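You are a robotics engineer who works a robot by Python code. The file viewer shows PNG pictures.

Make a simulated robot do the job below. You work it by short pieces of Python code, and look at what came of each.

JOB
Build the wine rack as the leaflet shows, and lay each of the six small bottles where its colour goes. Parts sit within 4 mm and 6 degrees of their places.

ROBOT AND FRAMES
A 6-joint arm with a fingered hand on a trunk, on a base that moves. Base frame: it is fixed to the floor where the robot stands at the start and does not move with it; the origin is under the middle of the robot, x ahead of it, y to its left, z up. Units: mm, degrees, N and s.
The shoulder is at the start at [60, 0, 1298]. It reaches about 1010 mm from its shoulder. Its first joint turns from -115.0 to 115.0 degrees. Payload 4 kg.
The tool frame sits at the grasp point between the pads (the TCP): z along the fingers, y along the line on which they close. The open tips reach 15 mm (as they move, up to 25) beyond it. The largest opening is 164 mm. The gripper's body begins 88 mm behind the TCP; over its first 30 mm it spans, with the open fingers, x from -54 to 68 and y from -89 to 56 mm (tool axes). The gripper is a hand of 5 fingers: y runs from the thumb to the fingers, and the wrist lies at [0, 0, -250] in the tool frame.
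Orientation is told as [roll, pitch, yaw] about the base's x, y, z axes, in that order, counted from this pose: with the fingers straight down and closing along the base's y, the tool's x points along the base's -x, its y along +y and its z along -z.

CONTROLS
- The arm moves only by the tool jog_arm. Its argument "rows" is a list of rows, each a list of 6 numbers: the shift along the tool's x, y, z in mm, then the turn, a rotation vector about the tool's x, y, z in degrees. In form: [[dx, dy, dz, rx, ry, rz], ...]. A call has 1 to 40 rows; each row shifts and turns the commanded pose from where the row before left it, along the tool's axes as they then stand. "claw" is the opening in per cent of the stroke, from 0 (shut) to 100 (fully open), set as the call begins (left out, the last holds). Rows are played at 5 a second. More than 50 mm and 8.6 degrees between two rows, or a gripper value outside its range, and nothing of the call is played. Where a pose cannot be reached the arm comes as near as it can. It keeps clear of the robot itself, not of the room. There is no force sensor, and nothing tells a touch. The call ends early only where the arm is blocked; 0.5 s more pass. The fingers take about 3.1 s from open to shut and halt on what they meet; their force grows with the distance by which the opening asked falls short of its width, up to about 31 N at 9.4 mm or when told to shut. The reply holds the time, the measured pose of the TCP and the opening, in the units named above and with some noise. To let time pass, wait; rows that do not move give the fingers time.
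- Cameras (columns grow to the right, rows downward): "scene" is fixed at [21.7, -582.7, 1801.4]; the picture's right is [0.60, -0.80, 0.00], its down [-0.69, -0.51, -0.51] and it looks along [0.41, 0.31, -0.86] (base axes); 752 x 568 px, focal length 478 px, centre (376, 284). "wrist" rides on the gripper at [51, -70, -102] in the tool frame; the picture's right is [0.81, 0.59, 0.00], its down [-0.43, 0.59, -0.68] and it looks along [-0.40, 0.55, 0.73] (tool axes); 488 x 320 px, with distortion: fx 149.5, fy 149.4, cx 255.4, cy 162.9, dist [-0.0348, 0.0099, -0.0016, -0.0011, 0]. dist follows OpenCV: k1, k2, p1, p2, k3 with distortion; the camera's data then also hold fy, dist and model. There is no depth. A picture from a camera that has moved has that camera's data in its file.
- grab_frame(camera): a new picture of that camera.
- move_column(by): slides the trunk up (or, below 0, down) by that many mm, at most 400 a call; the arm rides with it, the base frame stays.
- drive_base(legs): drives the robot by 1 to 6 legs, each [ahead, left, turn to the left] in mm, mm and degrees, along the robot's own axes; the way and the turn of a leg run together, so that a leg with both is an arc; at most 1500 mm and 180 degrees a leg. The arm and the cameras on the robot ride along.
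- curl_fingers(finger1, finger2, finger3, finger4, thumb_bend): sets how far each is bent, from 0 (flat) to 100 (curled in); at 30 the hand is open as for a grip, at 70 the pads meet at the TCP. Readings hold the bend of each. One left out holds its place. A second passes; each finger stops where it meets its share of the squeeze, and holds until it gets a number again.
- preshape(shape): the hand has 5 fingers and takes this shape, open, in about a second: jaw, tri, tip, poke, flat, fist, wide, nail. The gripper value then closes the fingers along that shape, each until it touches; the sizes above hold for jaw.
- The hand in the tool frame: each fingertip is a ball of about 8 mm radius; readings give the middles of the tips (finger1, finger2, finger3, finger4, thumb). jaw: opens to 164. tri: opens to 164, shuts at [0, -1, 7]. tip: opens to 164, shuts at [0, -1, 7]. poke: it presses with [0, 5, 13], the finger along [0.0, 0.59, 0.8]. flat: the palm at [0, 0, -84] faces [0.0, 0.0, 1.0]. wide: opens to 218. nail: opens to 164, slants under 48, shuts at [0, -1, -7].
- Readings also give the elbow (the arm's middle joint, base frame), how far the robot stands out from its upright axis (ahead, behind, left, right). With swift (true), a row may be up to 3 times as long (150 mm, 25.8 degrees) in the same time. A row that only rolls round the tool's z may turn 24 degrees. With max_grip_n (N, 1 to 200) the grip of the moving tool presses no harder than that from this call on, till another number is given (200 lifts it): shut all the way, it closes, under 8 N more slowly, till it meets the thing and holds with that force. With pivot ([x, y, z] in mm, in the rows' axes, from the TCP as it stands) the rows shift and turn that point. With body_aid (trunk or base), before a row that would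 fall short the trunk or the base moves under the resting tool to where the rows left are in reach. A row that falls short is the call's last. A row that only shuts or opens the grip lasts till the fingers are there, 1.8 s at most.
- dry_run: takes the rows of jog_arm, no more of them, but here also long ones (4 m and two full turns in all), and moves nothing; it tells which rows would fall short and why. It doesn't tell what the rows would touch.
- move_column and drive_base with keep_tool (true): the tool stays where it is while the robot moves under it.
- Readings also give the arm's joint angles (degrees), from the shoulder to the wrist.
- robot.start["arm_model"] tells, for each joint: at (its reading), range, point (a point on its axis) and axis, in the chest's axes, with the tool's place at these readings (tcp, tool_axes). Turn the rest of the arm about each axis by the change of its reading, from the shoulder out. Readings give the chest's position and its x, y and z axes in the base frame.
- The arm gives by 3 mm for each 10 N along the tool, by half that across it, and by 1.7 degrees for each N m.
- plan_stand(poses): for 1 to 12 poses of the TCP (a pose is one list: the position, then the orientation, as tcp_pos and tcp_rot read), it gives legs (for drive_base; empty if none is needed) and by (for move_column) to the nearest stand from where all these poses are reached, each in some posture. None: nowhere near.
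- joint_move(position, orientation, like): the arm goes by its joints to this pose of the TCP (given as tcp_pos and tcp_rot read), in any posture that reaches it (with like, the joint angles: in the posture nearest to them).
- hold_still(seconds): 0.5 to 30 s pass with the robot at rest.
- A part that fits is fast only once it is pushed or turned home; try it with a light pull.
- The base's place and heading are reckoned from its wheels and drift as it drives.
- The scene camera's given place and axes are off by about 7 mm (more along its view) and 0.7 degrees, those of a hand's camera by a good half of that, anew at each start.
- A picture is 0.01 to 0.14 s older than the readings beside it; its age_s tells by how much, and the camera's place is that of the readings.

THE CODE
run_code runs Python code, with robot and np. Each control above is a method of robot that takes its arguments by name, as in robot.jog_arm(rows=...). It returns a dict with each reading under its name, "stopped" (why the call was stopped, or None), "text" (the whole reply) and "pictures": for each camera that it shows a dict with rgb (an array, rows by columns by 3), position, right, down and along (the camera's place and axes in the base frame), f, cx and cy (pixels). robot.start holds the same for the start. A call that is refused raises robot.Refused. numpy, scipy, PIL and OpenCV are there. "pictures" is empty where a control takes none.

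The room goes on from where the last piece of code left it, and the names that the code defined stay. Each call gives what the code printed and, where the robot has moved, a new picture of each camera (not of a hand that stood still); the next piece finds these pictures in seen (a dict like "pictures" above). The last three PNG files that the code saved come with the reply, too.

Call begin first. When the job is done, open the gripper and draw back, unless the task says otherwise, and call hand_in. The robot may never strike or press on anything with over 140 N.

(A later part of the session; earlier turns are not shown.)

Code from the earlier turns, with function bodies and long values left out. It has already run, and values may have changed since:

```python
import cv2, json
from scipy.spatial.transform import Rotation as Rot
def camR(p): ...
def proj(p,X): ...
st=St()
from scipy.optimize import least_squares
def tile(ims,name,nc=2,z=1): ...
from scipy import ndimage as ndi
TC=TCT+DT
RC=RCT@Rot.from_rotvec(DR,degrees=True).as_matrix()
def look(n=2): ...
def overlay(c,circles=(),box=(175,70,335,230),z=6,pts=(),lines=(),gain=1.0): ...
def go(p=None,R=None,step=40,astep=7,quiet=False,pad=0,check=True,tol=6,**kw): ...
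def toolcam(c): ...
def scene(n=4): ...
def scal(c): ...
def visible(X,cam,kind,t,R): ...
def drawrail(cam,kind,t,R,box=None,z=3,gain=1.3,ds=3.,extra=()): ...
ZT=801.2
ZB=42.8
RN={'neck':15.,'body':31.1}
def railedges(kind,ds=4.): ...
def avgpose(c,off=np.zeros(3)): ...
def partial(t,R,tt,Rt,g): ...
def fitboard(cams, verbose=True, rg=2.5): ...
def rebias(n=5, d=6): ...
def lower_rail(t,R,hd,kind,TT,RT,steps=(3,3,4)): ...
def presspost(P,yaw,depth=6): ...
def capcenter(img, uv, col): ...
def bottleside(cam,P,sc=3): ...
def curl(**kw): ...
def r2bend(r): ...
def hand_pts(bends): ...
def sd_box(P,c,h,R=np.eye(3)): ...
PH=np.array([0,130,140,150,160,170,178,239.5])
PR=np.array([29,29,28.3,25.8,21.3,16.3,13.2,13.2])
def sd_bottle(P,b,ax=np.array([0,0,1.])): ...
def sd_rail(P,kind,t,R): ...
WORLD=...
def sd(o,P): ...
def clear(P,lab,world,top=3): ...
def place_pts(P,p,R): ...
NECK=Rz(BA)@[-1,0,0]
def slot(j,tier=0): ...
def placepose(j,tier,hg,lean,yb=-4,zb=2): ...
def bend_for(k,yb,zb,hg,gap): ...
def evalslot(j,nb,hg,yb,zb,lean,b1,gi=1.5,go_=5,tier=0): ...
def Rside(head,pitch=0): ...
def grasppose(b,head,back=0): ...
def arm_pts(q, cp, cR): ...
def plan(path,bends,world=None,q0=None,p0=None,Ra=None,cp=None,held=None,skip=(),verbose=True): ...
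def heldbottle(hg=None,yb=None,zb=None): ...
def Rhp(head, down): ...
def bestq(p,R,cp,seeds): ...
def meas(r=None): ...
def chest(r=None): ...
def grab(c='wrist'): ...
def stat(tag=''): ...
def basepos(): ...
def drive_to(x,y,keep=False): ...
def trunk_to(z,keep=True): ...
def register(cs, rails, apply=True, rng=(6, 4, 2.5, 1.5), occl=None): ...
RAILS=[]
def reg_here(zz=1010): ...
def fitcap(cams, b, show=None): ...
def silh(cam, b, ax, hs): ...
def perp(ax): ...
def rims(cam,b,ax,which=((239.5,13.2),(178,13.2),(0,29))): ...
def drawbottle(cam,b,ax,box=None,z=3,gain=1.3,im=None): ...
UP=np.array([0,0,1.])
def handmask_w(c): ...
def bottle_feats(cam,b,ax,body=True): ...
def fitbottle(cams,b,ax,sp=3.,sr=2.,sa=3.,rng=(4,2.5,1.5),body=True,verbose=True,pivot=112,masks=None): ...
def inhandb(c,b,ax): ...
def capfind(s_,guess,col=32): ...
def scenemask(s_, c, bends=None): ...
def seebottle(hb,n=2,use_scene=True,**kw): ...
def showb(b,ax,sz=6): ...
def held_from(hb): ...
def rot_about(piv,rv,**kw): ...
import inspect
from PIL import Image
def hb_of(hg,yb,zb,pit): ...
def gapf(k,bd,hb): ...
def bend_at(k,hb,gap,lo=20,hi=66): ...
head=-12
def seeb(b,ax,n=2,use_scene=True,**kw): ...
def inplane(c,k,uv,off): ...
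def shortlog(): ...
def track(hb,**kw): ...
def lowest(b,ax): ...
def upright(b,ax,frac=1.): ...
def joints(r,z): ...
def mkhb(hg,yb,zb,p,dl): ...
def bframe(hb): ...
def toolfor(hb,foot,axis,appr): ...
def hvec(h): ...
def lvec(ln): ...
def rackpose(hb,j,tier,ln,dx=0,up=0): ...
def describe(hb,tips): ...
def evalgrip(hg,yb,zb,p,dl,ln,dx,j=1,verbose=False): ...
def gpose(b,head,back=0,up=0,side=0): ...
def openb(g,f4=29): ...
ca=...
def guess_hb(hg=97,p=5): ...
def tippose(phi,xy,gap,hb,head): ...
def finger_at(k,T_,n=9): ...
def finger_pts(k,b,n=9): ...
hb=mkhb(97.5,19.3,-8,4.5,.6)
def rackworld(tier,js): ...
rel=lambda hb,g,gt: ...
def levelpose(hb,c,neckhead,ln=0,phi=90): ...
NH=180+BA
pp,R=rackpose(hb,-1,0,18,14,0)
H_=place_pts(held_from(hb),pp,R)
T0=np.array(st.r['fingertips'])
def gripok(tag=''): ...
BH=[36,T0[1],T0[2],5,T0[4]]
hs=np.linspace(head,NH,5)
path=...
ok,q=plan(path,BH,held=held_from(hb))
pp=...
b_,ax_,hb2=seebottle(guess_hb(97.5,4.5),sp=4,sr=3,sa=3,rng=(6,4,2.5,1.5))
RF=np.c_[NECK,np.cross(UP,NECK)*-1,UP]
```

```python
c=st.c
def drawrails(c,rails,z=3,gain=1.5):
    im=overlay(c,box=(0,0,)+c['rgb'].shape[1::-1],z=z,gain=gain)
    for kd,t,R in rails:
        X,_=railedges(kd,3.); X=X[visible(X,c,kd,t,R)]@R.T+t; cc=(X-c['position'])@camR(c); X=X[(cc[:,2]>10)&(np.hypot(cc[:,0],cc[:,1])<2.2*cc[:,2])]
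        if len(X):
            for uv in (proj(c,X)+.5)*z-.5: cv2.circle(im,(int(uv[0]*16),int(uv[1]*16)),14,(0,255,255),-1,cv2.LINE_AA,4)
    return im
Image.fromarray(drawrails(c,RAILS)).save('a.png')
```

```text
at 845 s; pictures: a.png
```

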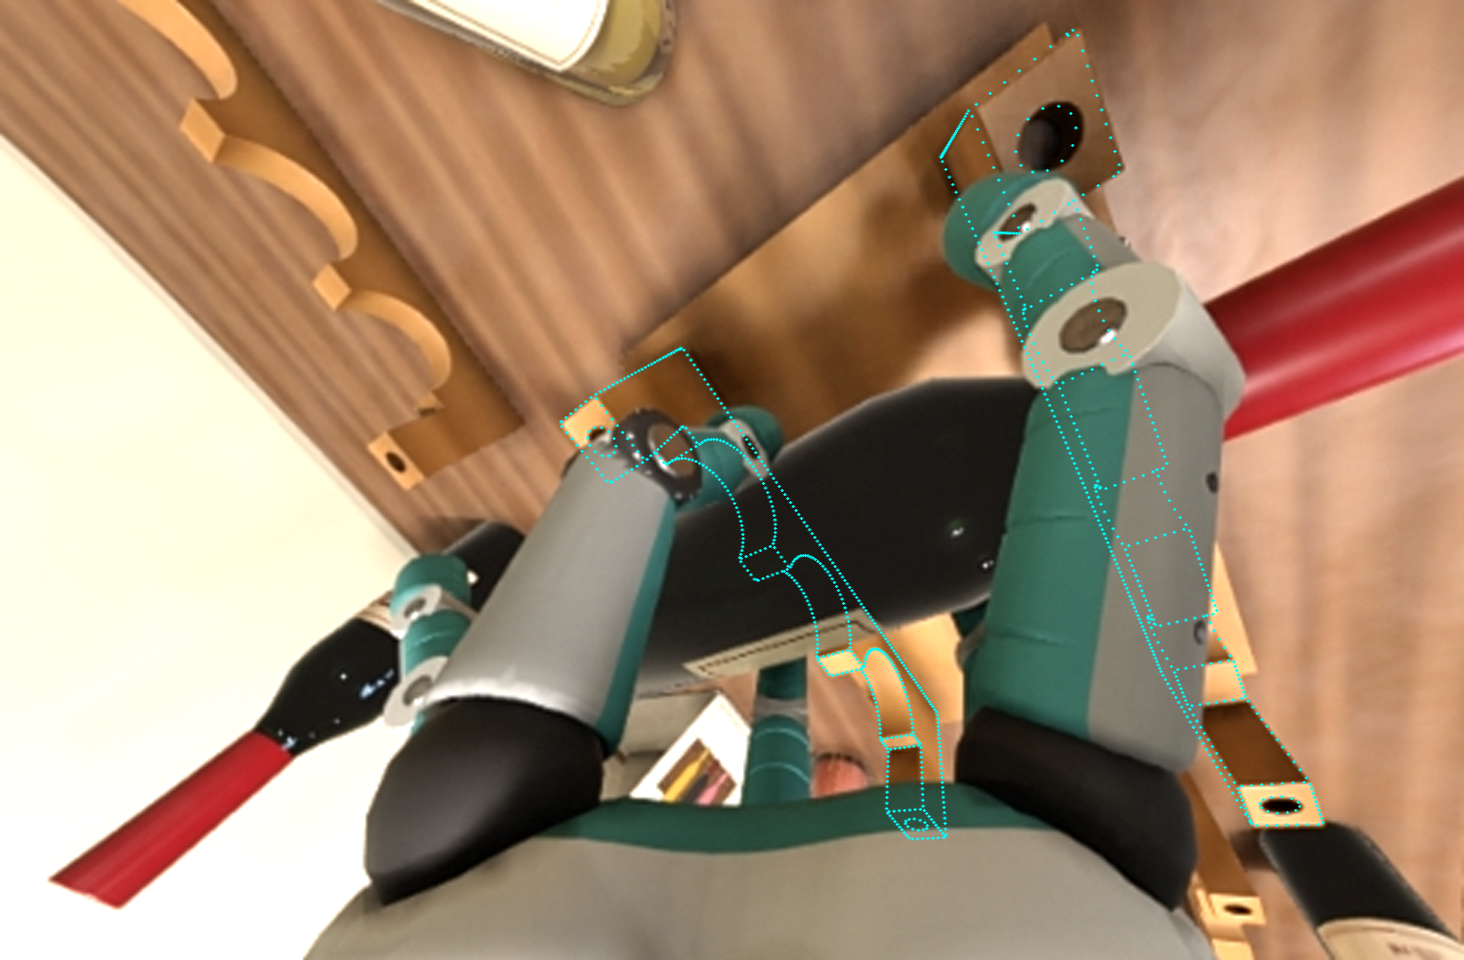

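```python
def handmask_t(c,rad=9.):
    m=np.zeros(c['rgb'].shape[:2],np.uint8); tc=toolcam(c); th=np.linspace(0,2*np.pi,16,endpoint=False)
    for k,tp_ in enumerate(c['tips']):
        P4=finger_at(k,tp_,14) if tp_[2]>-20 else finger_pts(k,100,14)
        for P,r0 in zip(P4[:,:3],P4[:,3]):
            v=P-TC; d=np.linalg.norm(v); e1,e2=perp(v/d); X=P+(r0+rad-8)*(np.outer(np.cos(th),e1)+np.outer(np.sin(th),e2)); cc=(X-TC)@RC
            X=X[(cc[:,2]>3)&(np.hypot(cc[:,0],cc[:,1])<2.4*cc[:,2])]
            if len(X)>4: cv2.fillConvexPoly(m,cv2.convexHull(np.round(proj(tc,X)).astype(np.int32)),1)
    m[262:,100:410]=1; g=cv2.GaussianBlur(c['rgb'].astype(np.float32),(0,0),.8)
    teal=(g[...,1]>g[...,0]*1.35+6)&(g[...,2]>g[...,0]*1.2+4)
    return (m>0)|ndi.binary_dilation(ndi.binary_opening(teal),iterations=1)
def fitinhand(c,hb0,tips=True,sp=3.,sa=3.,sr=2.,rng=(6,4,2.5,1.5),verbose=True):
    tc=toolcam(c); hm=handmask_t(c); F=bframe(hb0); c0=hb0[0]+hb0[1]*97; y=np.zeros(5); img=c['rgb'].astype(np.float32); Hh,Ww=hm.shape
    def pose(y): a=F@[1,np.radians(y[3]),np.radians(y[4])]; a/=np.linalg.norm(a); return c0+F@y[:3]-a*97,a
    hs=np.r_[np.arange(6,131,3.),np.arange(132,178,2.),np.arange(181,238,2.)]
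    for rg in rng:
        h_=pose(y); X,_=silh(tc,*h_,hs); X2,_=silh(tc,*h_,hs+.5); cc=(X-TC)@RC; k=(cc[:,2]>10)&(np.hypot(cc[:,0],cc[:,1])<2*cc[:,2]); X,X2=X[k],X2[k]
        uv=proj(tc,X); tg=proj(tc,X2)-uv; tg/=np.linalg.norm(tg,axis=1)[:,None]; n=np.c_[-tg[:,1],tg[:,0]]
        k=(uv[:,0]>8)&(uv[:,0]<Ww-9)&(uv[:,1]>8)&(uv[:,1]<Hh-9); X,uv,n,tg=X[k],uv[k],n[k],tg[k]
        ss=np.arange(-rg-.5,rg+.51,.25); P=uv[:,None]+n[:,None]*ss[None,:,None]
        pr=sum(np.stack([ndi.map_coordinates(img[...,ch],[(P+tg[:,None]*o)[...,1],(P+tg[:,None]*o)[...,0]],order=1) for ch in range(3)],-1) for o in(-.7,0,.7))/3
        g=np.linalg.norm(pr[:,4:]-pr[:,:-4],axis=2); s2=ss[2:-2]; i=g.argmax(1); gm=g.max(1); wv=np.clip(g-.6*gm[:,None],0,None)*(np.abs(s2[None]-s2[i][:,None])<1.3); e=(wv*s2).sum(1)/(wv.sum(1)+1e-9)
        ii=np.round(P).astype(int); good=(gm>9)&(i>0)&(i<g.shape[1]-1)&~hm[ii[...,1],ii[...,0]].any(1)
        L=((X-h_[0])@bframe(h_))[good]; q=(uv+n*e[:,None])[good]; n=n[good]; w=np.clip(gm/30,0,1)[good]*.7
        def f(y):
            h2=pose(y); r_=((proj(tc,L@bframe(h2).T+h2[0])-q)*n).sum(1)*w/.7; out=[np.sign(r_)*np.sqrt(np.log1p(r_**2)),y/[sa,sp,sp,sr,sr]]
            if tips: D=describe(h2,np.array(c['tips'])[[1,2,4]]); out.append((np.hypot(D[:,1],D[:,2])-[36.8,36.5,34.3])/.9)
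            return np.concatenate(out)
        so=least_squares(f,y); y=so.x
    h_=pose(y); st.q=q
    if verbose:
        a=h_[1]; hh=-h_[0][0]/a[0]; m=h_[0]+a*hh; D=describe(h_,np.array(c['tips'])[[1,2,4]])
        print('n',len(q),'hg %.1f y %.1f z %.1f lean y %.1f z %.1f'%(hh,m[1],m[2],np.degrees(a[1]),np.degrees(a[2])),'sd',np.round(np.sqrt(np.diag(np.linalg.inv(so.jac.T@so.jac))),1),'tip h',D[:,0],'past',D[:,2],'dist',np.hypot(D[:,1],D[:,2]))
    return h_
def world_of(c,hb): return c['tp']+c['tR']@hb[0],c['tR']@hb[1]
def slotoff(c,hb,j,tier):
    b,a=world_of(c,hb); d=(b-slot(j,tier))@RF; t=a@RF; s=lambda h:(d+t*h)[1:]
    print('  neckward %.1f | at back rail left,up'%d[0],s(45-d[0]),'| at front rail',s(205-d[0])); return d,t
hb2=fitinhand(c,hb); hb3=fitinhand(c,guess_hb(97.5,4.5)); hb4=fitinhand(c,hb2,tips=False)
slotoff(c,hb2,-1,0); b_,ax_=world_of(c,hb2)
im=drawbottle(c,b_,ax_,z=2); m=cv2.resize(handmask_t(c).astype(np.uint8),None,fx=2,fy=2,interpolation=0); im[(cv2.dilate(m,None)-m)>0]=(255,0,255)
for uv in st.q*2+.5: cv2.circle(im,(int(uv[0]),int(uv[1])),2,(255,255,0),-1)
uv=proj(st.s,b_+ax_*120)[0].astype(int); tile([im,drawbottle(st.s,b_,ax_,box=(uv[0]-80,uv[1]-80,uv[0]+80,uv[1]+80),z=4)],'a.png')
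```

```text
n 61 hg 100.3 y 21.0 z -10.1 lean y -2.9 z -5.2 sd [0.7 0.4 0.4 0.4 0.4] tip h [123.8  67.9 100.1] past [24.3 17.  16.1] dist [38.8 35.6 33.3]
n 67 hg 98.1 y 22.1 z -11.6 lean y -3.2 z -4.3 sd [0.7 0.4 0.3 0.4 0.3] tip h [121.8  65.8  98.3] past [25.4 19.1 17.6] dist [38.8 35.6 35. ]
n 70 hg 100.8 y 18.5 z -13.8 lean y -2.0 z -3.7 sd [0.7 0.7 0.5 0.5 0.4] tip h [125.   69.  100.2] past [27.3 21.6 19.7] dist [42.3 40.5 33.2]
  neckward 9.2 | at back rail left,up [ 3.1 67.4] | at front rail [-1.1 71.3]
at 845 s; pictures: a.png
```

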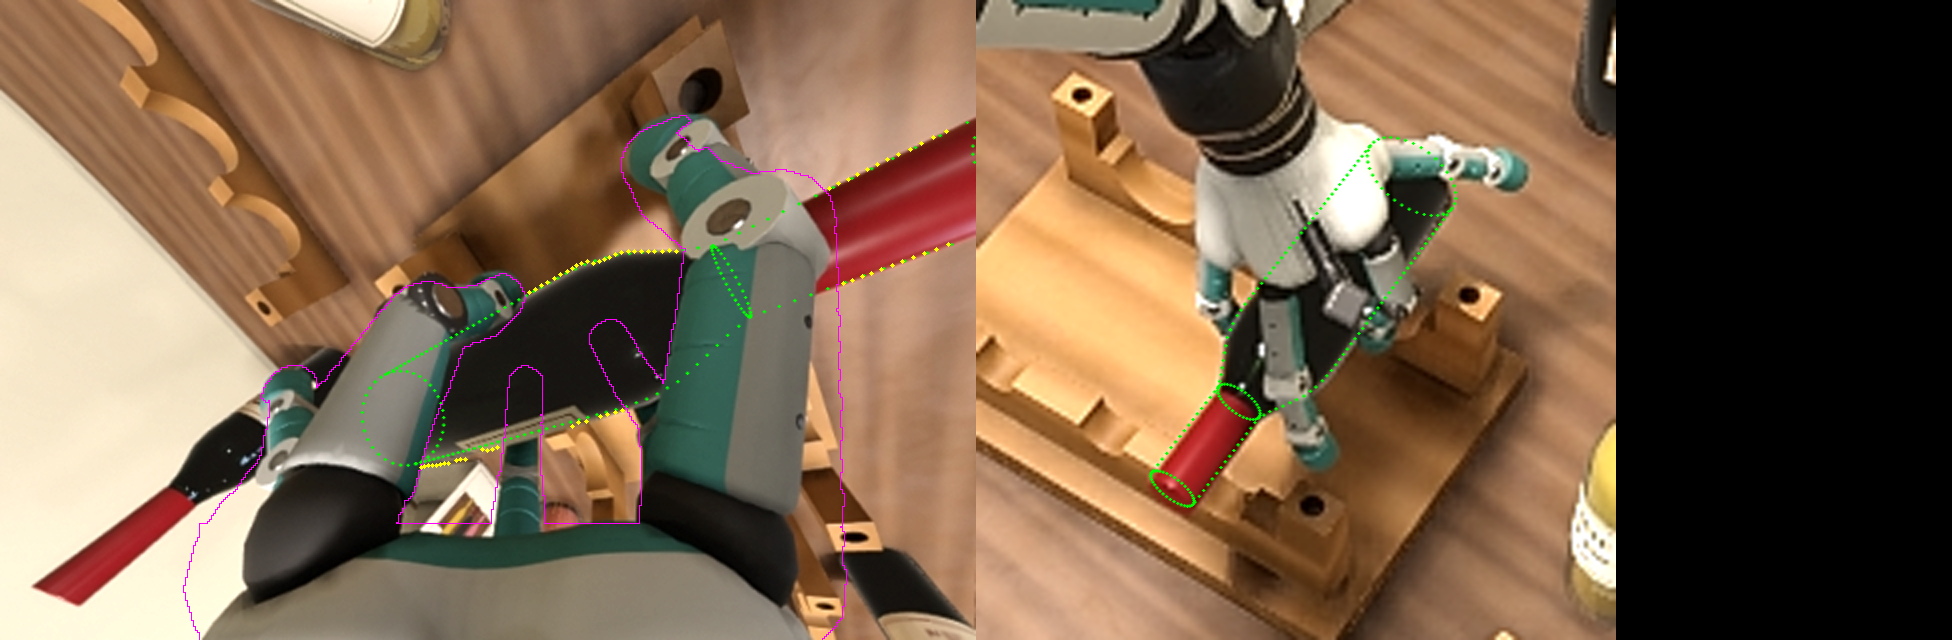

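```python
src=inspect.getsource(fitinhand)
src=src.replace("if tips: D=describe(h2,np.array(c['tips'])[[1,2,4]]); out.append((np.hypot(D[:,1],D[:,2])-[36.8,36.5,34.3])/.9)","if tips: out.append((np.array([gapf(k,np.array(c['tips'][k]),h2)[0] for k in (1,2,4)])-[-1.2,-1.2,-2.5])/1.5)")
src=src.replace("'dist',np.hypot(D[:,1],D[:,2]))","'gaps',np.array([gapf(k,np.array(c['tips'][k]),h_)[0] for k in (1,2,4)]))")
import linecache
def define(src,name):
    fn='<def_%s_%d>'%(name,len(linecache.cache)); linecache.cache[fn]=(len(src),None,src.splitlines(True),fn); exec(compile(src,fn,'exec'),globals())
define(src,'fitinhand')
h5=fitinhand(c,hb4); h5=fitinhand(c,h5); slotoff(c,h5,-1,0)
h6=fitinhand(c,h5,tips=False); slotoff(c,h6,-1,0)
b_,ax_=world_of(c,h5); bs,as_=fitbottle([st.s],b_,ax_,sp=2,sr=1,sa=4,masks={0:scenemask(st.s,c)},rng=(2.5,2,1.5)); print((bs-slot(-1))@RF,(b_-slot(-1))@RF, np.degrees(as_@RF)[1:],np.degrees(ax_@RF)[1:])
TL=np.array(st.r['fingertips'])
def rackcheck(hb,j,tier,js,lns,dx=14,TL=None):
    TL=np.array(st.r['fingertips']) if TL is None else TL; Wd=rackworld(tier,js)
    if tier: Wd.update({'low%d'%i:('bottle',slot(i,0),NECK) for i in (-1,0,1)})
    r2,r3,rt=rel(hb,2,1)
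    for ln in lns:
        pp,R=rackpose(hb,j,tier,ln,dx)
        def cf(k,b): P=place_pts(finger_pts(k,b),pp,R); return min((round(float((sd(o,P[:,:3])-P[:,3]).min()),1),n) for n,o in Wd.items())
        P,lab=hand_pts(TL); k=np.isin(lab,['palm','cam','wrist'])
        print(ln,'now',[cf(k,TL[k]) for k in range(5)],'open',[cf(k,x) for k,x in ((1,r2),(2,r3),(4,rt))],clear(place_pts(P[k],pp,R),lab[k],Wd,1))
    print('release bends',np.round([r2,r3,rt],1))
rackcheck(h5,-1,0,(),(0,5,10,14,18))
im=drawbottle(c,b_,ax_,z=2); uv=proj(st.s,b_+ax_*120)[0].astype(int); tile([im,drawbottle(st.s,b_,ax_,box=(uv[0]-80,uv[1]-80,uv[0]+80,uv[1]+80),z=4)],'a.png')
```

```text
n 70 hg 101.3 y 17.8 z -14.5 lean y -1.7 z -3.4 sd [0.6 0.5 0.4 0.4 0.3] tip h [125.8  69.8 100.6] past [27.9 22.5 20.4] gaps [-2.8 -1.5 -4.5]
n 72 hg 101.3 y 17.8 z -14.5 lean y -1.6 z -3.4 sd [0.6 0.5 0.4 0.4 0.3] tip h [125.9  69.8 100.6] past [27.9 22.5 20.4] gaps [-2.8 -1.4 -4.5]
  neckward 8.6 | at back rail left,up [ 0.8 75. ] | at front rail [-1.8 72.9]
n 66 hg 101.0 y 18.0 z -14.3 lean y -1.7 z -3.4 sd [0.7 0.7 0.5 0.4 0.4] tip h [125.5  69.5 100.3] past [27.7 22.2 20.2] gaps [-3.1 -1.6 -4.5]
  neckward 8.9 | at back rail left,up [ 0.9 74.7] | at front rail [-1.7 72.7]
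n [66] moved [ 3.5 -0.7  0.1] tilt [ 0.  -0.4 -0. ] sd [1.52, 1.28, 1.07, 0.77, 0.65]
[ 5.1  1.3 75.7] [ 8.6  1.4 75.5] [-1.3 -0.8] [-0.9 -0.8]
0 now [(-6.0, 'front1'), (4.6, 'board'), (10.0, 'board'), (-5.7, 'back1'), (12.1, 'board')] open [(8.8, 'board'), (6.5, 'back1'), (11.0, 'board')] [(34.5, 'cam', 'front1')]
5 now [(-3.9, 'front1'), (1.8, 'board'), (7.0, 'board'), (-3.7, 'back1'), (14.4, 'board')] open [(5.7, 'board'), (6.5, 'back1'), (13.8, 'board')] [(39.5, 'cam', 'front1')]
10 now [(-2.2, 'front1'), (-0.7, 'board'), (4.2, 'board'), (-1.8, 'back1'), (16.9, 'board')] open [(2.7, 'board'), (6.5, 'back1'), (16.8, 'board')] [(45.2, 'cam', 'front1')]
14 now [(-2.2, 'front1'), (-2.5, 'board'), (2.2, 'board'), (-0.2, 'back1'), (19.0, 'board')] open [(0.6, 'board'), (4.7, 'board'), (19.3, 'board')] [(49.9, 'cam', 'front1')]
18 now [(-2.2, 'front1'), (-4.2, 'board'), (0.2, 'board'), (1.7, 'back1'), (21.1, 'board')] open [(-1.5, 'board'), (2.4, 'board'), (21.8, 'board')] [(54.1, 'cam', 'front1')]
release bends [41.6 38.9 67.1]
at 845 s; pictures: a.png
```

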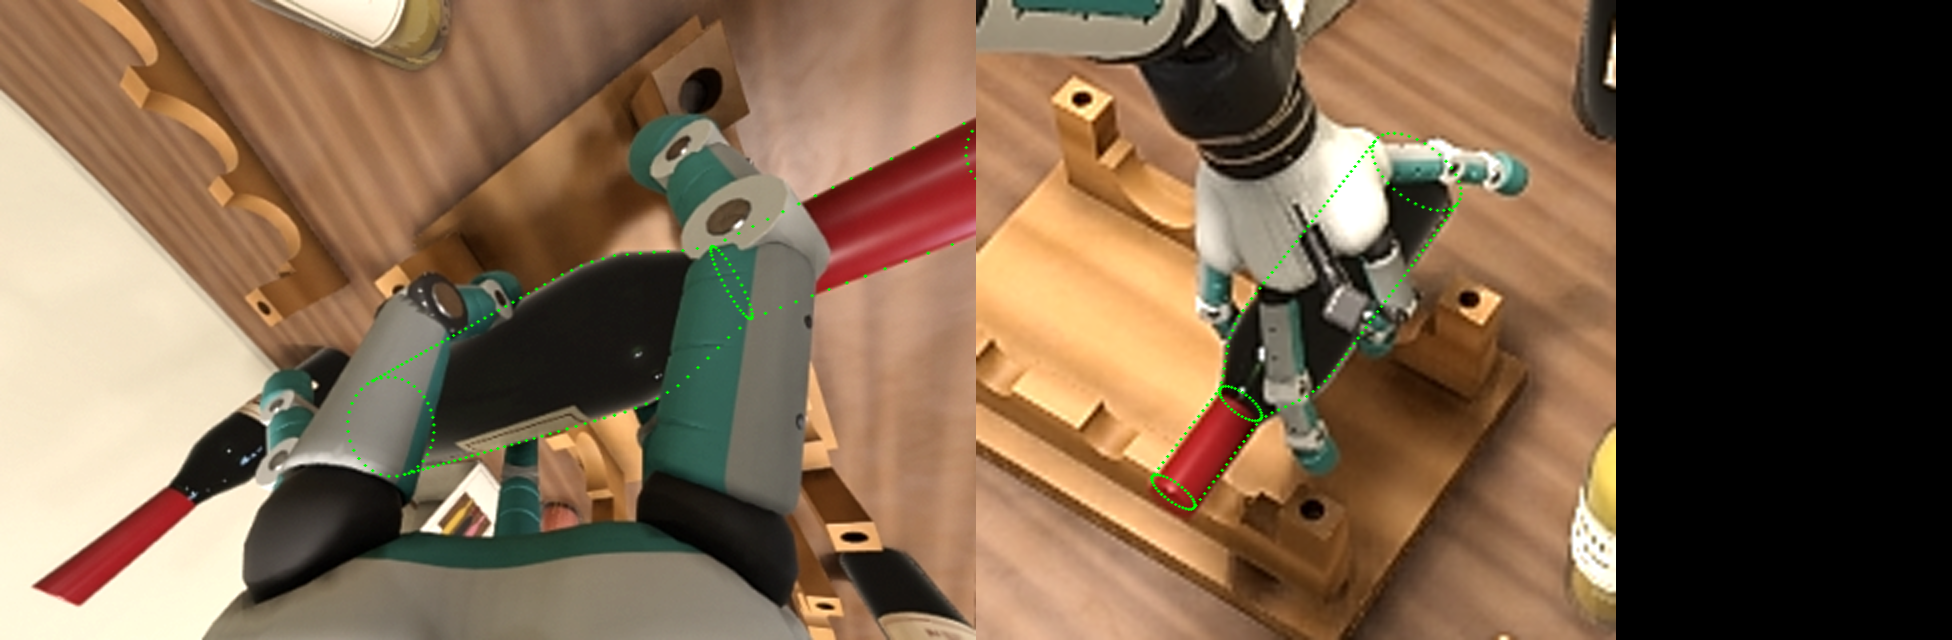

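```python
def profile(cam,b,ax,hs=np.arange(100,200,3.)):
    X,N=silh(cam,b,ax,hs); img=cam['rgb'].astype(np.float32); out=[]; hm=handmask_t(cam); h2=np.r_[hs,hs]
    rad=X-b-np.outer((X-b)@ax,ax); rad/=np.linalg.norm(rad,axis=1)[:,None]; ss=np.arange(-4,4.01,.2)
    for x,u in zip(X,rad):
        P=proj(cam,x+np.outer(ss,u)); 
        if P.min()<2 or P[:,0].max()>485 or P[:,1].max()>317 or hm[np.round(P[:,1]).astype(int),np.round(P[:,0]).astype(int)].any(): out.append(np.nan); continue
        pr=np.stack([ndi.map_coordinates(img[...,ch],[P[:,1],P[:,0]],order=1) for ch in range(3)],-1); g=np.linalg.norm(pr[4:]-pr[:-4],axis=1); w=np.clip(g-.6*g.max(),0,None); out.append((w*ss[2:-2]).sum()/w.sum())
    return np.array(out).reshape(2,-1)
bb,aa=fitbottle([ca],np.array([451,-643.5,ZT]),UP.copy(),sp=3,sr=.3,sa=.5); print(bb,aa*100)
hs=np.arange(100,200,3.); print(np.c_[hs,np.interp(hs,PH,PR),profile(ca,bb,aa).T].T)
uv=proj(ca,bb+aa*150)[0].astype(int); box=(uv[0]-70,uv[1]-55,uv[0]+70,uv[1]+55)
Image.fromarray(drawbottle(ca,bb,aa,box=box,z=9)).save('a.png')
```

```text
n [77] moved [-1.5  1.4  0.3] tilt [-0.1 -0.  -0. ] sd [0.99, 0.28, 0.35, 0.28, 0.13]
[ 449.7 -642.   801.5] [ -0.2  -0.  100. ]
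[[100.  103.  106.  109.  112.  115.  118.  121.  124.  127.  130.  133.  136.  139.  142.  145.  148.  151.  154.  157.  160.  163.  166.  169.  172.  175.
  178.  181.  184.  187.  190.  193.  196.  199. ]
 [ 29.   29.   29.   29.   29.   29.   29.   29.   29.   29.   29.   28.8  28.6  28.4  27.8  27.1  26.3  25.4  24.   22.7  21.3  19.8  18.3  16.8  15.5  14.4
   13.2  13.2  13.2  13.2  13.2  13.2  13.2  13.2]
 [  0.2   0.2  -2.7  -2.1  -1.2  -1.4  -1.3  -0.1  -0.1  -0.1  -0.3   0.1   0.3  -0.5  -0.7  -0.2  -0.2  -0.2  -1.1  -1.3  -1.5  -2.   -2.1  -1.6  -1.2  -1.1
   -0.4   0.    1.2  -0.1   0.1  -0.   -0.   -0. ]
 [  nan  -0.7  -0.8  -0.6  -0.8  -0.6  -0.5  -0.5  -0.7   0.2   0.3   0.5   0.4  -0.1  -0.3  -0.    0.3  -0.5  -0.4  -0.8  -1.3  -1.2  -1.4  -1.2  -1.   -1.1
    0.1   0.2   1.1   0.3   0.9   0.3   0.1   0.1]]
at 845 s; pictures: a.png
```

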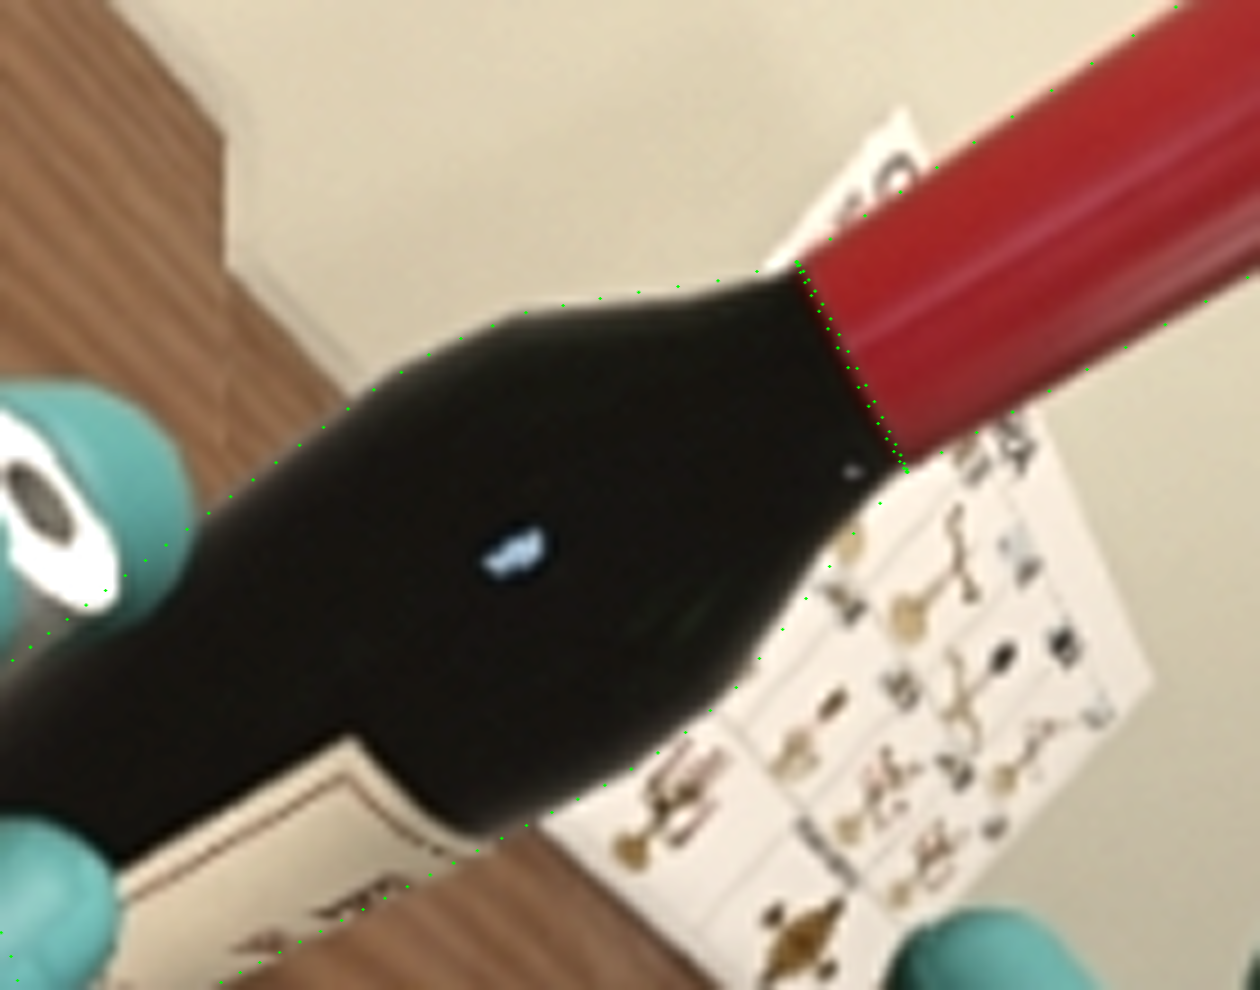

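```python
PH=np.array([0,134,149.5,166,177,178,239.5]); PR=np.array([29,29,25.8,16.7,12.9,13.2,13.2])
h5=fitinhand(c,h5); h5=fitinhand(c,h5); slotoff(c,h5,-1,0)
def bestplace(hb,j,tier,js,lns=range(0,31,3),dxs=range(0,16,2),TL=None,top=5):
    TL=np.array(st.r['fingertips']) if TL is None else TL; Wd=rackworld(tier,js)
    if tier: Wd.update({'low%d'%i:('bottle',slot(i,0),NECK) for i in (-1,0,1)})
    r2,r3,rt=rel(hb,1.5,.5); P,lab=hand_pts(TL); ex=[(n,finger_pts(k,x)) for n,k,x in (('o2',1,r2),('o3',2,r3),('oth',4,rt))]
    P=np.concatenate([P]+[e[1] for e in ex]); lab=np.r_[lab,sum([[n]*len(e) for n,e in ex],[])]; L=[]
    for ln in lns:
        for dx in dxs:
            cl=clear(place_pts(P,*rackpose(hb,j,tier,ln,dx)),lab,Wd,4); L.append((cl[0][0],ln,dx,cl))
    L.sort(key=lambda x:-x[0])
    for l in L[:top]: print(l[1:])
    print('release',np.round([r2,r3,rt],1)); return L[0][1],L[0][2]
bestplace(h5,-1,0,())
b_,ax_=world_of(c,h5); im=drawbottle(c,b_,ax_,z=2); uv=proj(st.s,b_+ax_*120)[0].astype(int); tile([im,drawbottle(st.s,b_,ax_,box=(uv[0]-60,uv[1]-60,uv[0]+60,uv[1]+60),z=6)],'a.png')
```

```text
n 69 hg 98.6 y 18.0 z -14.4 lean y -1.7 z -3.4 sd [0.6 0.5 0.4 0.4 0.3] tip h [123.1  67.   98. ] past [27.8 22.4 20.3] gaps [-3.4 -1.5 -4.3]
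n 70 hg 98.5 y 18.0 z -14.4 lean y -1.7 z -3.4 sd [0.5 0.5 0.4 0.4 0.3] tip h [123.   66.9  97.9] past [27.8 22.4 20.3] gaps [-3.4 -1.5 -4.2]
  neckward 11.4 | at back rail left,up [ 1.1 74.8] | at front rail [-1.7 72.8]
(9, 12, [(-0.1, 'f2', 'board'), (0.7, 'f1', 'front1'), (1.7, 'o3', 'back1'), (1.8, 'f4', 'back1')])
(3, 10, [(-0.3, 'o3', 'back1'), (0.4, 'f1', 'front1'), (1.1, 'f4', 'back1'), (3.0, 'f2', 'board')])
(6, 10, [(-0.3, 'o3', 'back1'), (1.2, 'f1', 'front1'), (1.4, 'f2', 'board'), (2.5, 'f4', 'back1')])
(9, 10, [(-0.3, 'o3', 'back1'), (-0.1, 'f2', 'board'), (2.2, 'f1', 'front1'), (3.4, 'o2', 'board')])
(6, 12, [(-0.5, 'f1', 'front1'), (1.1, 'f4', 'back1'), (1.4, 'f2', 'board'), (1.7, 'o3', 'back1')])
release [41.7 39.  67.4]
at 845 s; pictures: a.png
```

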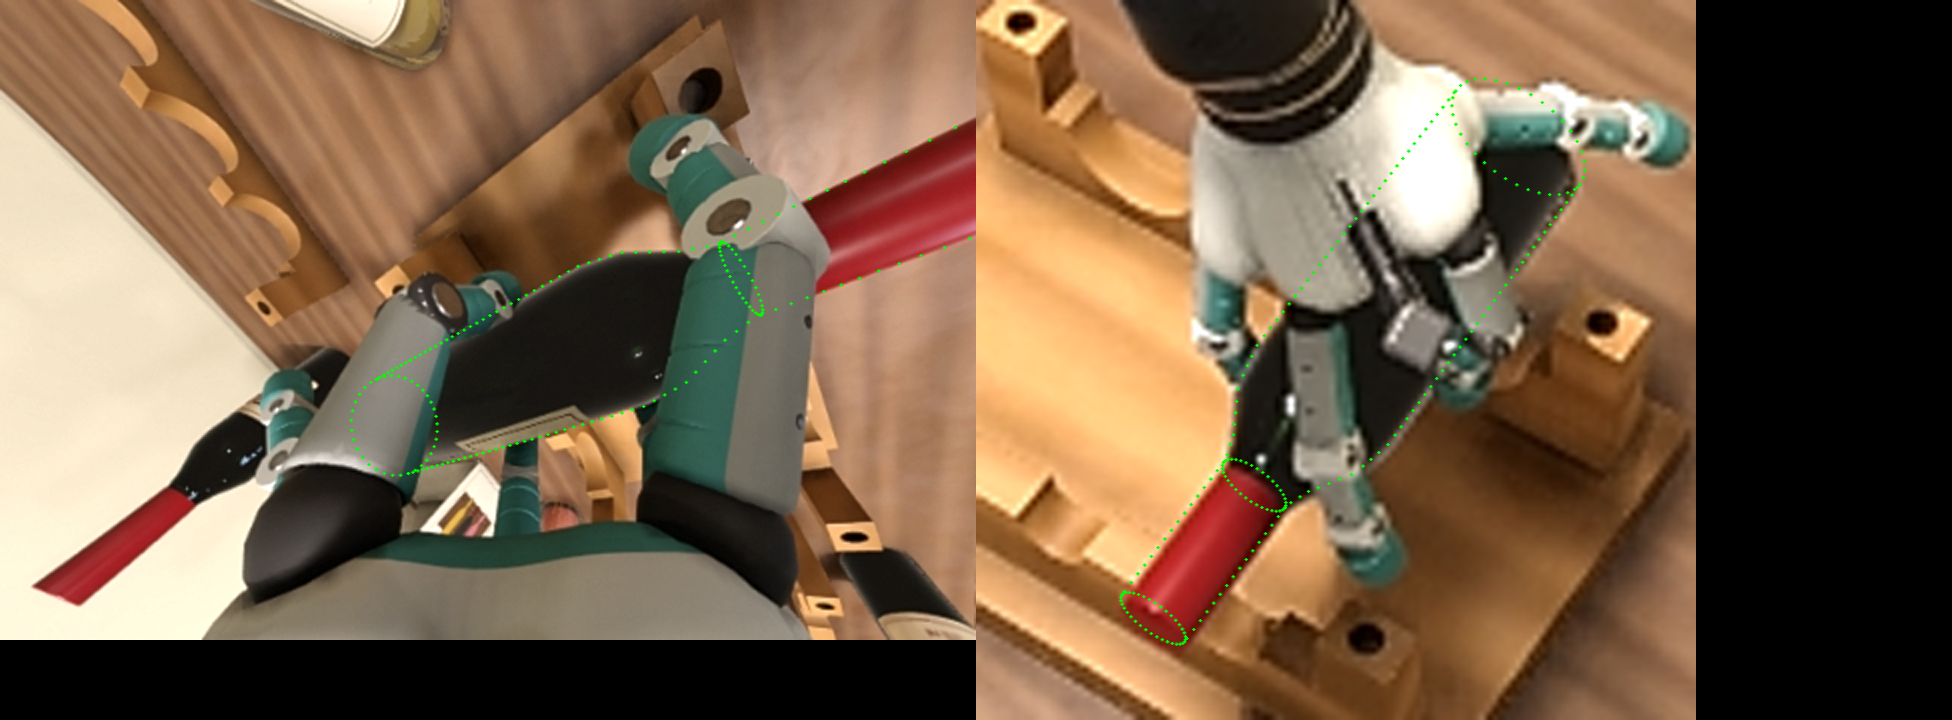

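```python
hb=h5; LN,DX=7,11
st.e=st.p-c['tp']; st.w=Rot.from_matrix(st.R@c['tR'].T).as_rotvec(); print(st.e,np.degrees(st.w))
def servo(pp,j,tier,step=8,gain=.5,fit=True,**kw):
    global hb
    go(pp[0]+st.e,Rot.from_rotvec(st.w).as_matrix()@pp[1],step=step,astep=3,quiet=True,**kw); c=look(2); st.c=c
    e=st.p-c['tp']; w=Rot.from_matrix(st.R@c['tR'].T).as_rotvec(); print('cmd-meas',e,np.degrees(w),'tips',np.array(c['tips'])[[0,1,2,3,4]].ravel())
    st.e=st.e+gain*(e-st.e); st.w=st.w+gain*(w-st.w)
    h=fitinhand(c,hb,verbose=False) if fit else hb; slotoff(c,h,j,tier); return h
for up in (60,35,18):
    h=servo(rackpose(hb,-1,0,LN,DX,up),-1,0); gripok()
st.s=scal(scene(3)); b_,ax_=world_of(st.c,h)
def show2(b_,ax_,rails=True):
    im=drawrails(st.c,RAILS,z=2,gain=1.3) if rails else None; im=drawbottle(st.c,b_,ax_,z=2,im=im); uv=proj(st.s,b_+ax_*120)[0].astype(int); tile([im,drawbottle(st.s,b_,ax_,box=(uv[0]-60,uv[1]-60,uv[0]+60,uv[1]+60),z=6)],'a.png')
show2(b_,ax_)
```

```text
[-2.1  0.7  2.4] [0.4 0.1 0.4]
cmd-meas [-2.2  0.7  1.3] [0.4 0.3 0.5] tips [  72.9  -23.     8.2   27.1   49.9   11.9  -29.1   53.8    9.8 -111.6  -36.   -10.1   -0.2   -8.2    5.9]
  neckward 11.1 | at back rail left,up [ 0.4 60.4] | at front rail [ 0.3 60.4]
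 tips moved 1.0
cmd-meas [-2.3  1.4  2.3] [0.5 0.5 0.6] tips [  72.9  -23.     8.2   27.1   49.9   11.9  -29.1   53.8    9.8 -111.6  -36.   -10.1   -0.2   -8.2    5.9]
  neckward 10.9 | at back rail left,up [-0.8 34.2] | at front rail [-0.7 34.1]
 tips moved 1.0
cmd-meas [-3.4  1.9  1.5] [0.4 0.1 0.6] tips [  72.9  -23.     8.2   27.1   49.9   11.9  -29.1   53.8    9.8 -111.6  -36.   -10.1   -0.2   -8.2    5.9]
  neckward 9.8 | at back rail left,up [-1.1 17.7] | at front rail [-0.8 18.9]
 tips moved 1.0
at 850 s; pictures: scene, wrist, a.png
```

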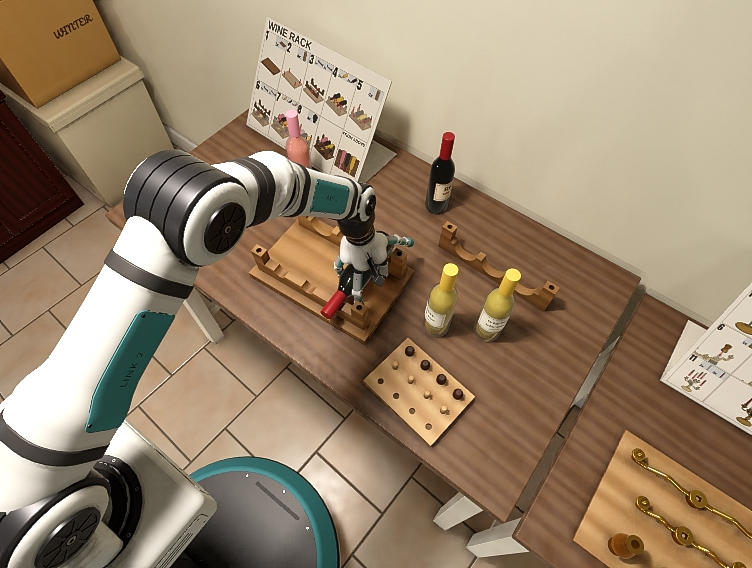

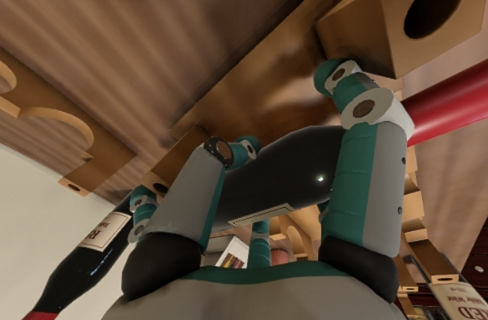

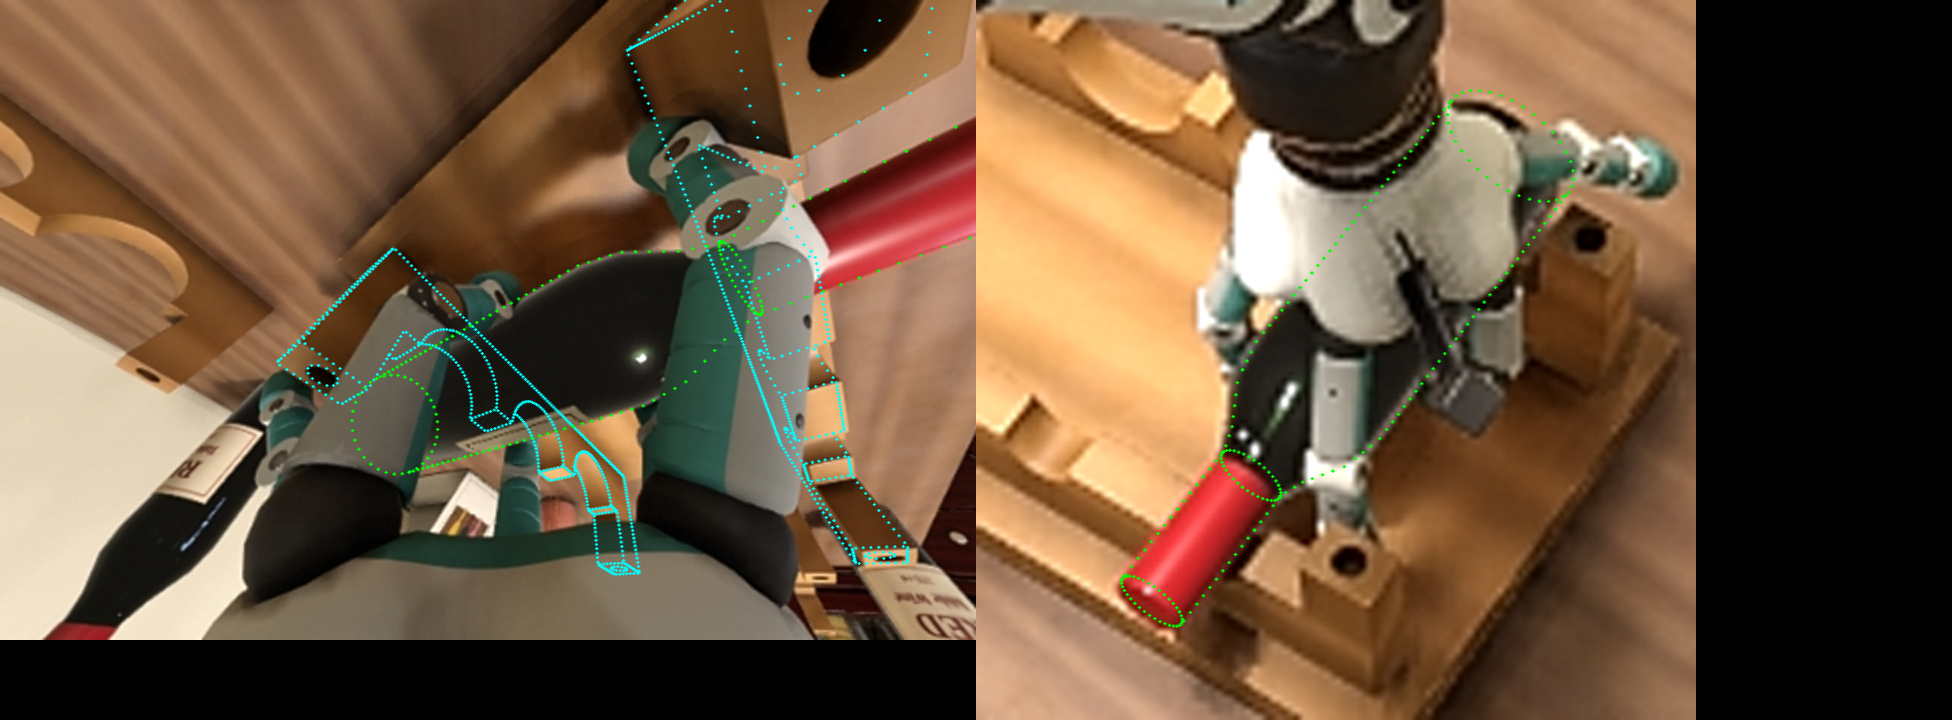

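```python
for up in (10,5,2,0,-1.5):
    h=servo(rackpose(hb,-1,0,LN,DX+.5,up),-1,0,step=3,gain=.3 if up>4 else 0); gripok()
st.s=scal(scene(3)); b_,ax_=world_of(st.c,h); show2(b_,ax_)
```

```text
cmd-meas [-2.5  1.5  1.2] [0.4 0.3 0.4] tips [  72.9  -23.     8.2   27.1   49.9   11.9  -29.1   53.8    9.8 -111.6  -36.   -10.1   -0.2   -8.2    5.9]
  neckward 12.5 | at back rail left,up [-0.2 10.4] | at front rail [-0.1  9.8]
 tips moved 1.0
cmd-meas [-3.8  0.8  0.1] [0.2 0.2 0.3] tips [  73.7  -21.9    7.9   27.    47.3   11.9  -29.4   51.1   10.3 -111.6  -36.   -10.1   -0.3   -9.9    6.4]
  neckward 11.4 | at back rail left,up [-1.4  6.2] | at front rail [-1.4  6.5]
 tips moved 2.7
cmd-meas [-3.8  1.5 -3.2] [-0.1  0.1  0.2] tips [  73.4  -22.1    8.1   27.9   48.1   12.   -29.4   51.1   10.3 -111.6  -36.   -10.1   -0.4   -9.1    7.2]
  neckward 11.7 | at back rail left,up [-2.2  6.8] | at front rail [-1.8  6.7]
 tips moved 2.7
cmd-meas [-3.7  1.5 -5. ] [-0.2  0.1  0.1] tips [  73.4  -22.1    8.1   27.9   48.1   12.   -29.4   51.1   10.3 -111.6  -36.   -10.1   -0.4   -9.1    7.2]
  neckward 11.8 | at back rail left,up [-2.2  6.8] | at front rail [-1.8  6.6]
 tips moved 2.7
OFF t 855.8 pos [ 487.2 -225.7  857. ] rot [-6.3 -3.7  2.7] err [ 3.1 -1.6  6.2] [ 0.2 -0.3 -0.2] grip 59.4 q [-4.3, 57.9, 0.0, 81.4, -10.6, 37.7, -80.1] 
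time_s: 855.8
tcp_pos: [487.3, -223.9, 857.0]
tcp_rot: [-6.3, -3.7, 2.8]
grip_width: 59.4
shape: fingers
bend: [36.0, 46.0, 44.0, 6.0, 70.0]
fingertips: [[73.4, -22.1, 8.1], [27.9, 48.1, 12.0], [-29.4, 51.1, 10.3], [-111.6, -36.0, -10.1], [-0.4, -9.1, 7.2]]
joint angles: [-4.3, 57.9, 0.0, 81.4, -10.6, 37.7, -80.1]
elbow: [176.0, -217.7, 1388.4]
joints allow a turn about the tool's z of: [250.0, -90.0]
trunk travel left (down, up): [-761.0, 229.0]
robot x, y, heading: [-200.4, -242.7, 0.1]
stands out: [814.0, 345.0, 308.0, 308.0]
chest position: [-198.9, -241.6, 1232.5]
chest axes: [[1.0, -0.0008, -0.0015], [0.0008, 1.0, -0.0009], [0.0015, 0.0009, 1.0]]
Traceback (most recent call last):
  File "code129", line 3, in <module>
    h=servo(rackpose(hb,-1,0,LN,DX+.5,up),-1,0,step=3,gain=.3 if up>4 else 0); gripok()
  File "code128", line 6, in servo
    go(pp[0]+st.e,Rot.from_rotvec(st.w).as_matrix()@pp[1],step=step,astep=3,quiet=True,**kw); c=look(2); st.c=c
    ~~^^^^^^^^^^^^^^^^^^^^^^^^^^^^^^^^^^^^^^^^^^^^^^^^^^^^^^^^^^^^^^^^^^^^^^^^^^^^^^^^^^^^^^
  File "code29", line 18, in go
    stat('OFF'); print(r['text']); raise RuntimeError('pose is off')
                                   ^^^^^^^^^^^^^^^^^^^^^^^^^^^^^^^^^
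RuntimeError: pose is off
at 856 s; pictures: scene, wrist
```

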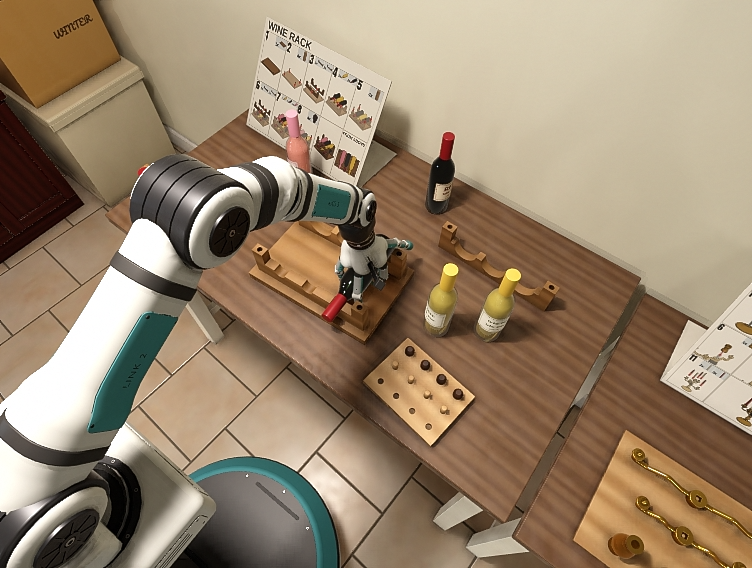

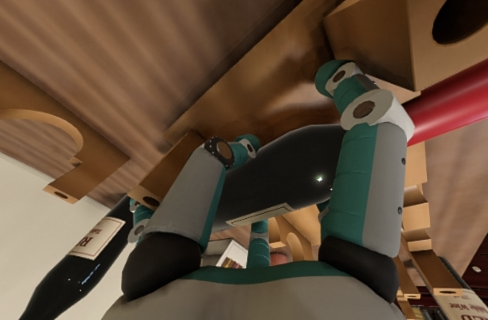

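```python
go(st.p+[0,0,5.5],step=3,quiet=True,tol=9); c=look(2); st.c=c; print(st.p-c['tp']); shortlog()
st.s=scal(scene(4))
b0=slot(-1)+NECK*12
print('seated bottle in hand:'); hs_=inhandb(c,b0,NECK); print(describe(hs_,c['tips']),[round(gapf(k,np.array(c['tips'][k]),hs_)[0],1) for k in range(5)])
P,lab=hand_pts(np.array(c['tips'])); print(clear(place_pts(P,c['tp'],c['tR']),lab,rackworld(0,()),6))
show2(b0,NECK)
```

```text
[-3.4  1.4 -0.7]
  t 857.0 bend [37.0, 46.0, 44.0, 6.0, 70.0] f2 [27.9 48.1 12. ] f3 [-29.4  51.1  10.3] th [-0.4 -9.1  7.2]
seated bottle in hand:
  in hand: grip height 97.4, y 19.0, z -8.5, lean y -1.4 z -3.5
[[170.6 -39.3  21.1]
 [123.3  29.8  22.1]
 [ 66.1  31.4  17. ]
 [-12.6 -57.6  -8.3]
 [ 96.7 -28.1  15.7]] [np.float64(13.0), np.float64(-6.1), np.float64(-4.7), np.float64(20.8), np.float64(-5.0)]
[(0.1, 'f1', 'front1'), (4.9, 'f4', 'back1'), (7.1, 'f2', 'board'), (12.0, 'f3', 'board'), (12.5, 'f3', 'back1'), (16.1, 'f1', 'board')]
at 857 s; pictures: scene, wrist, a.png
```

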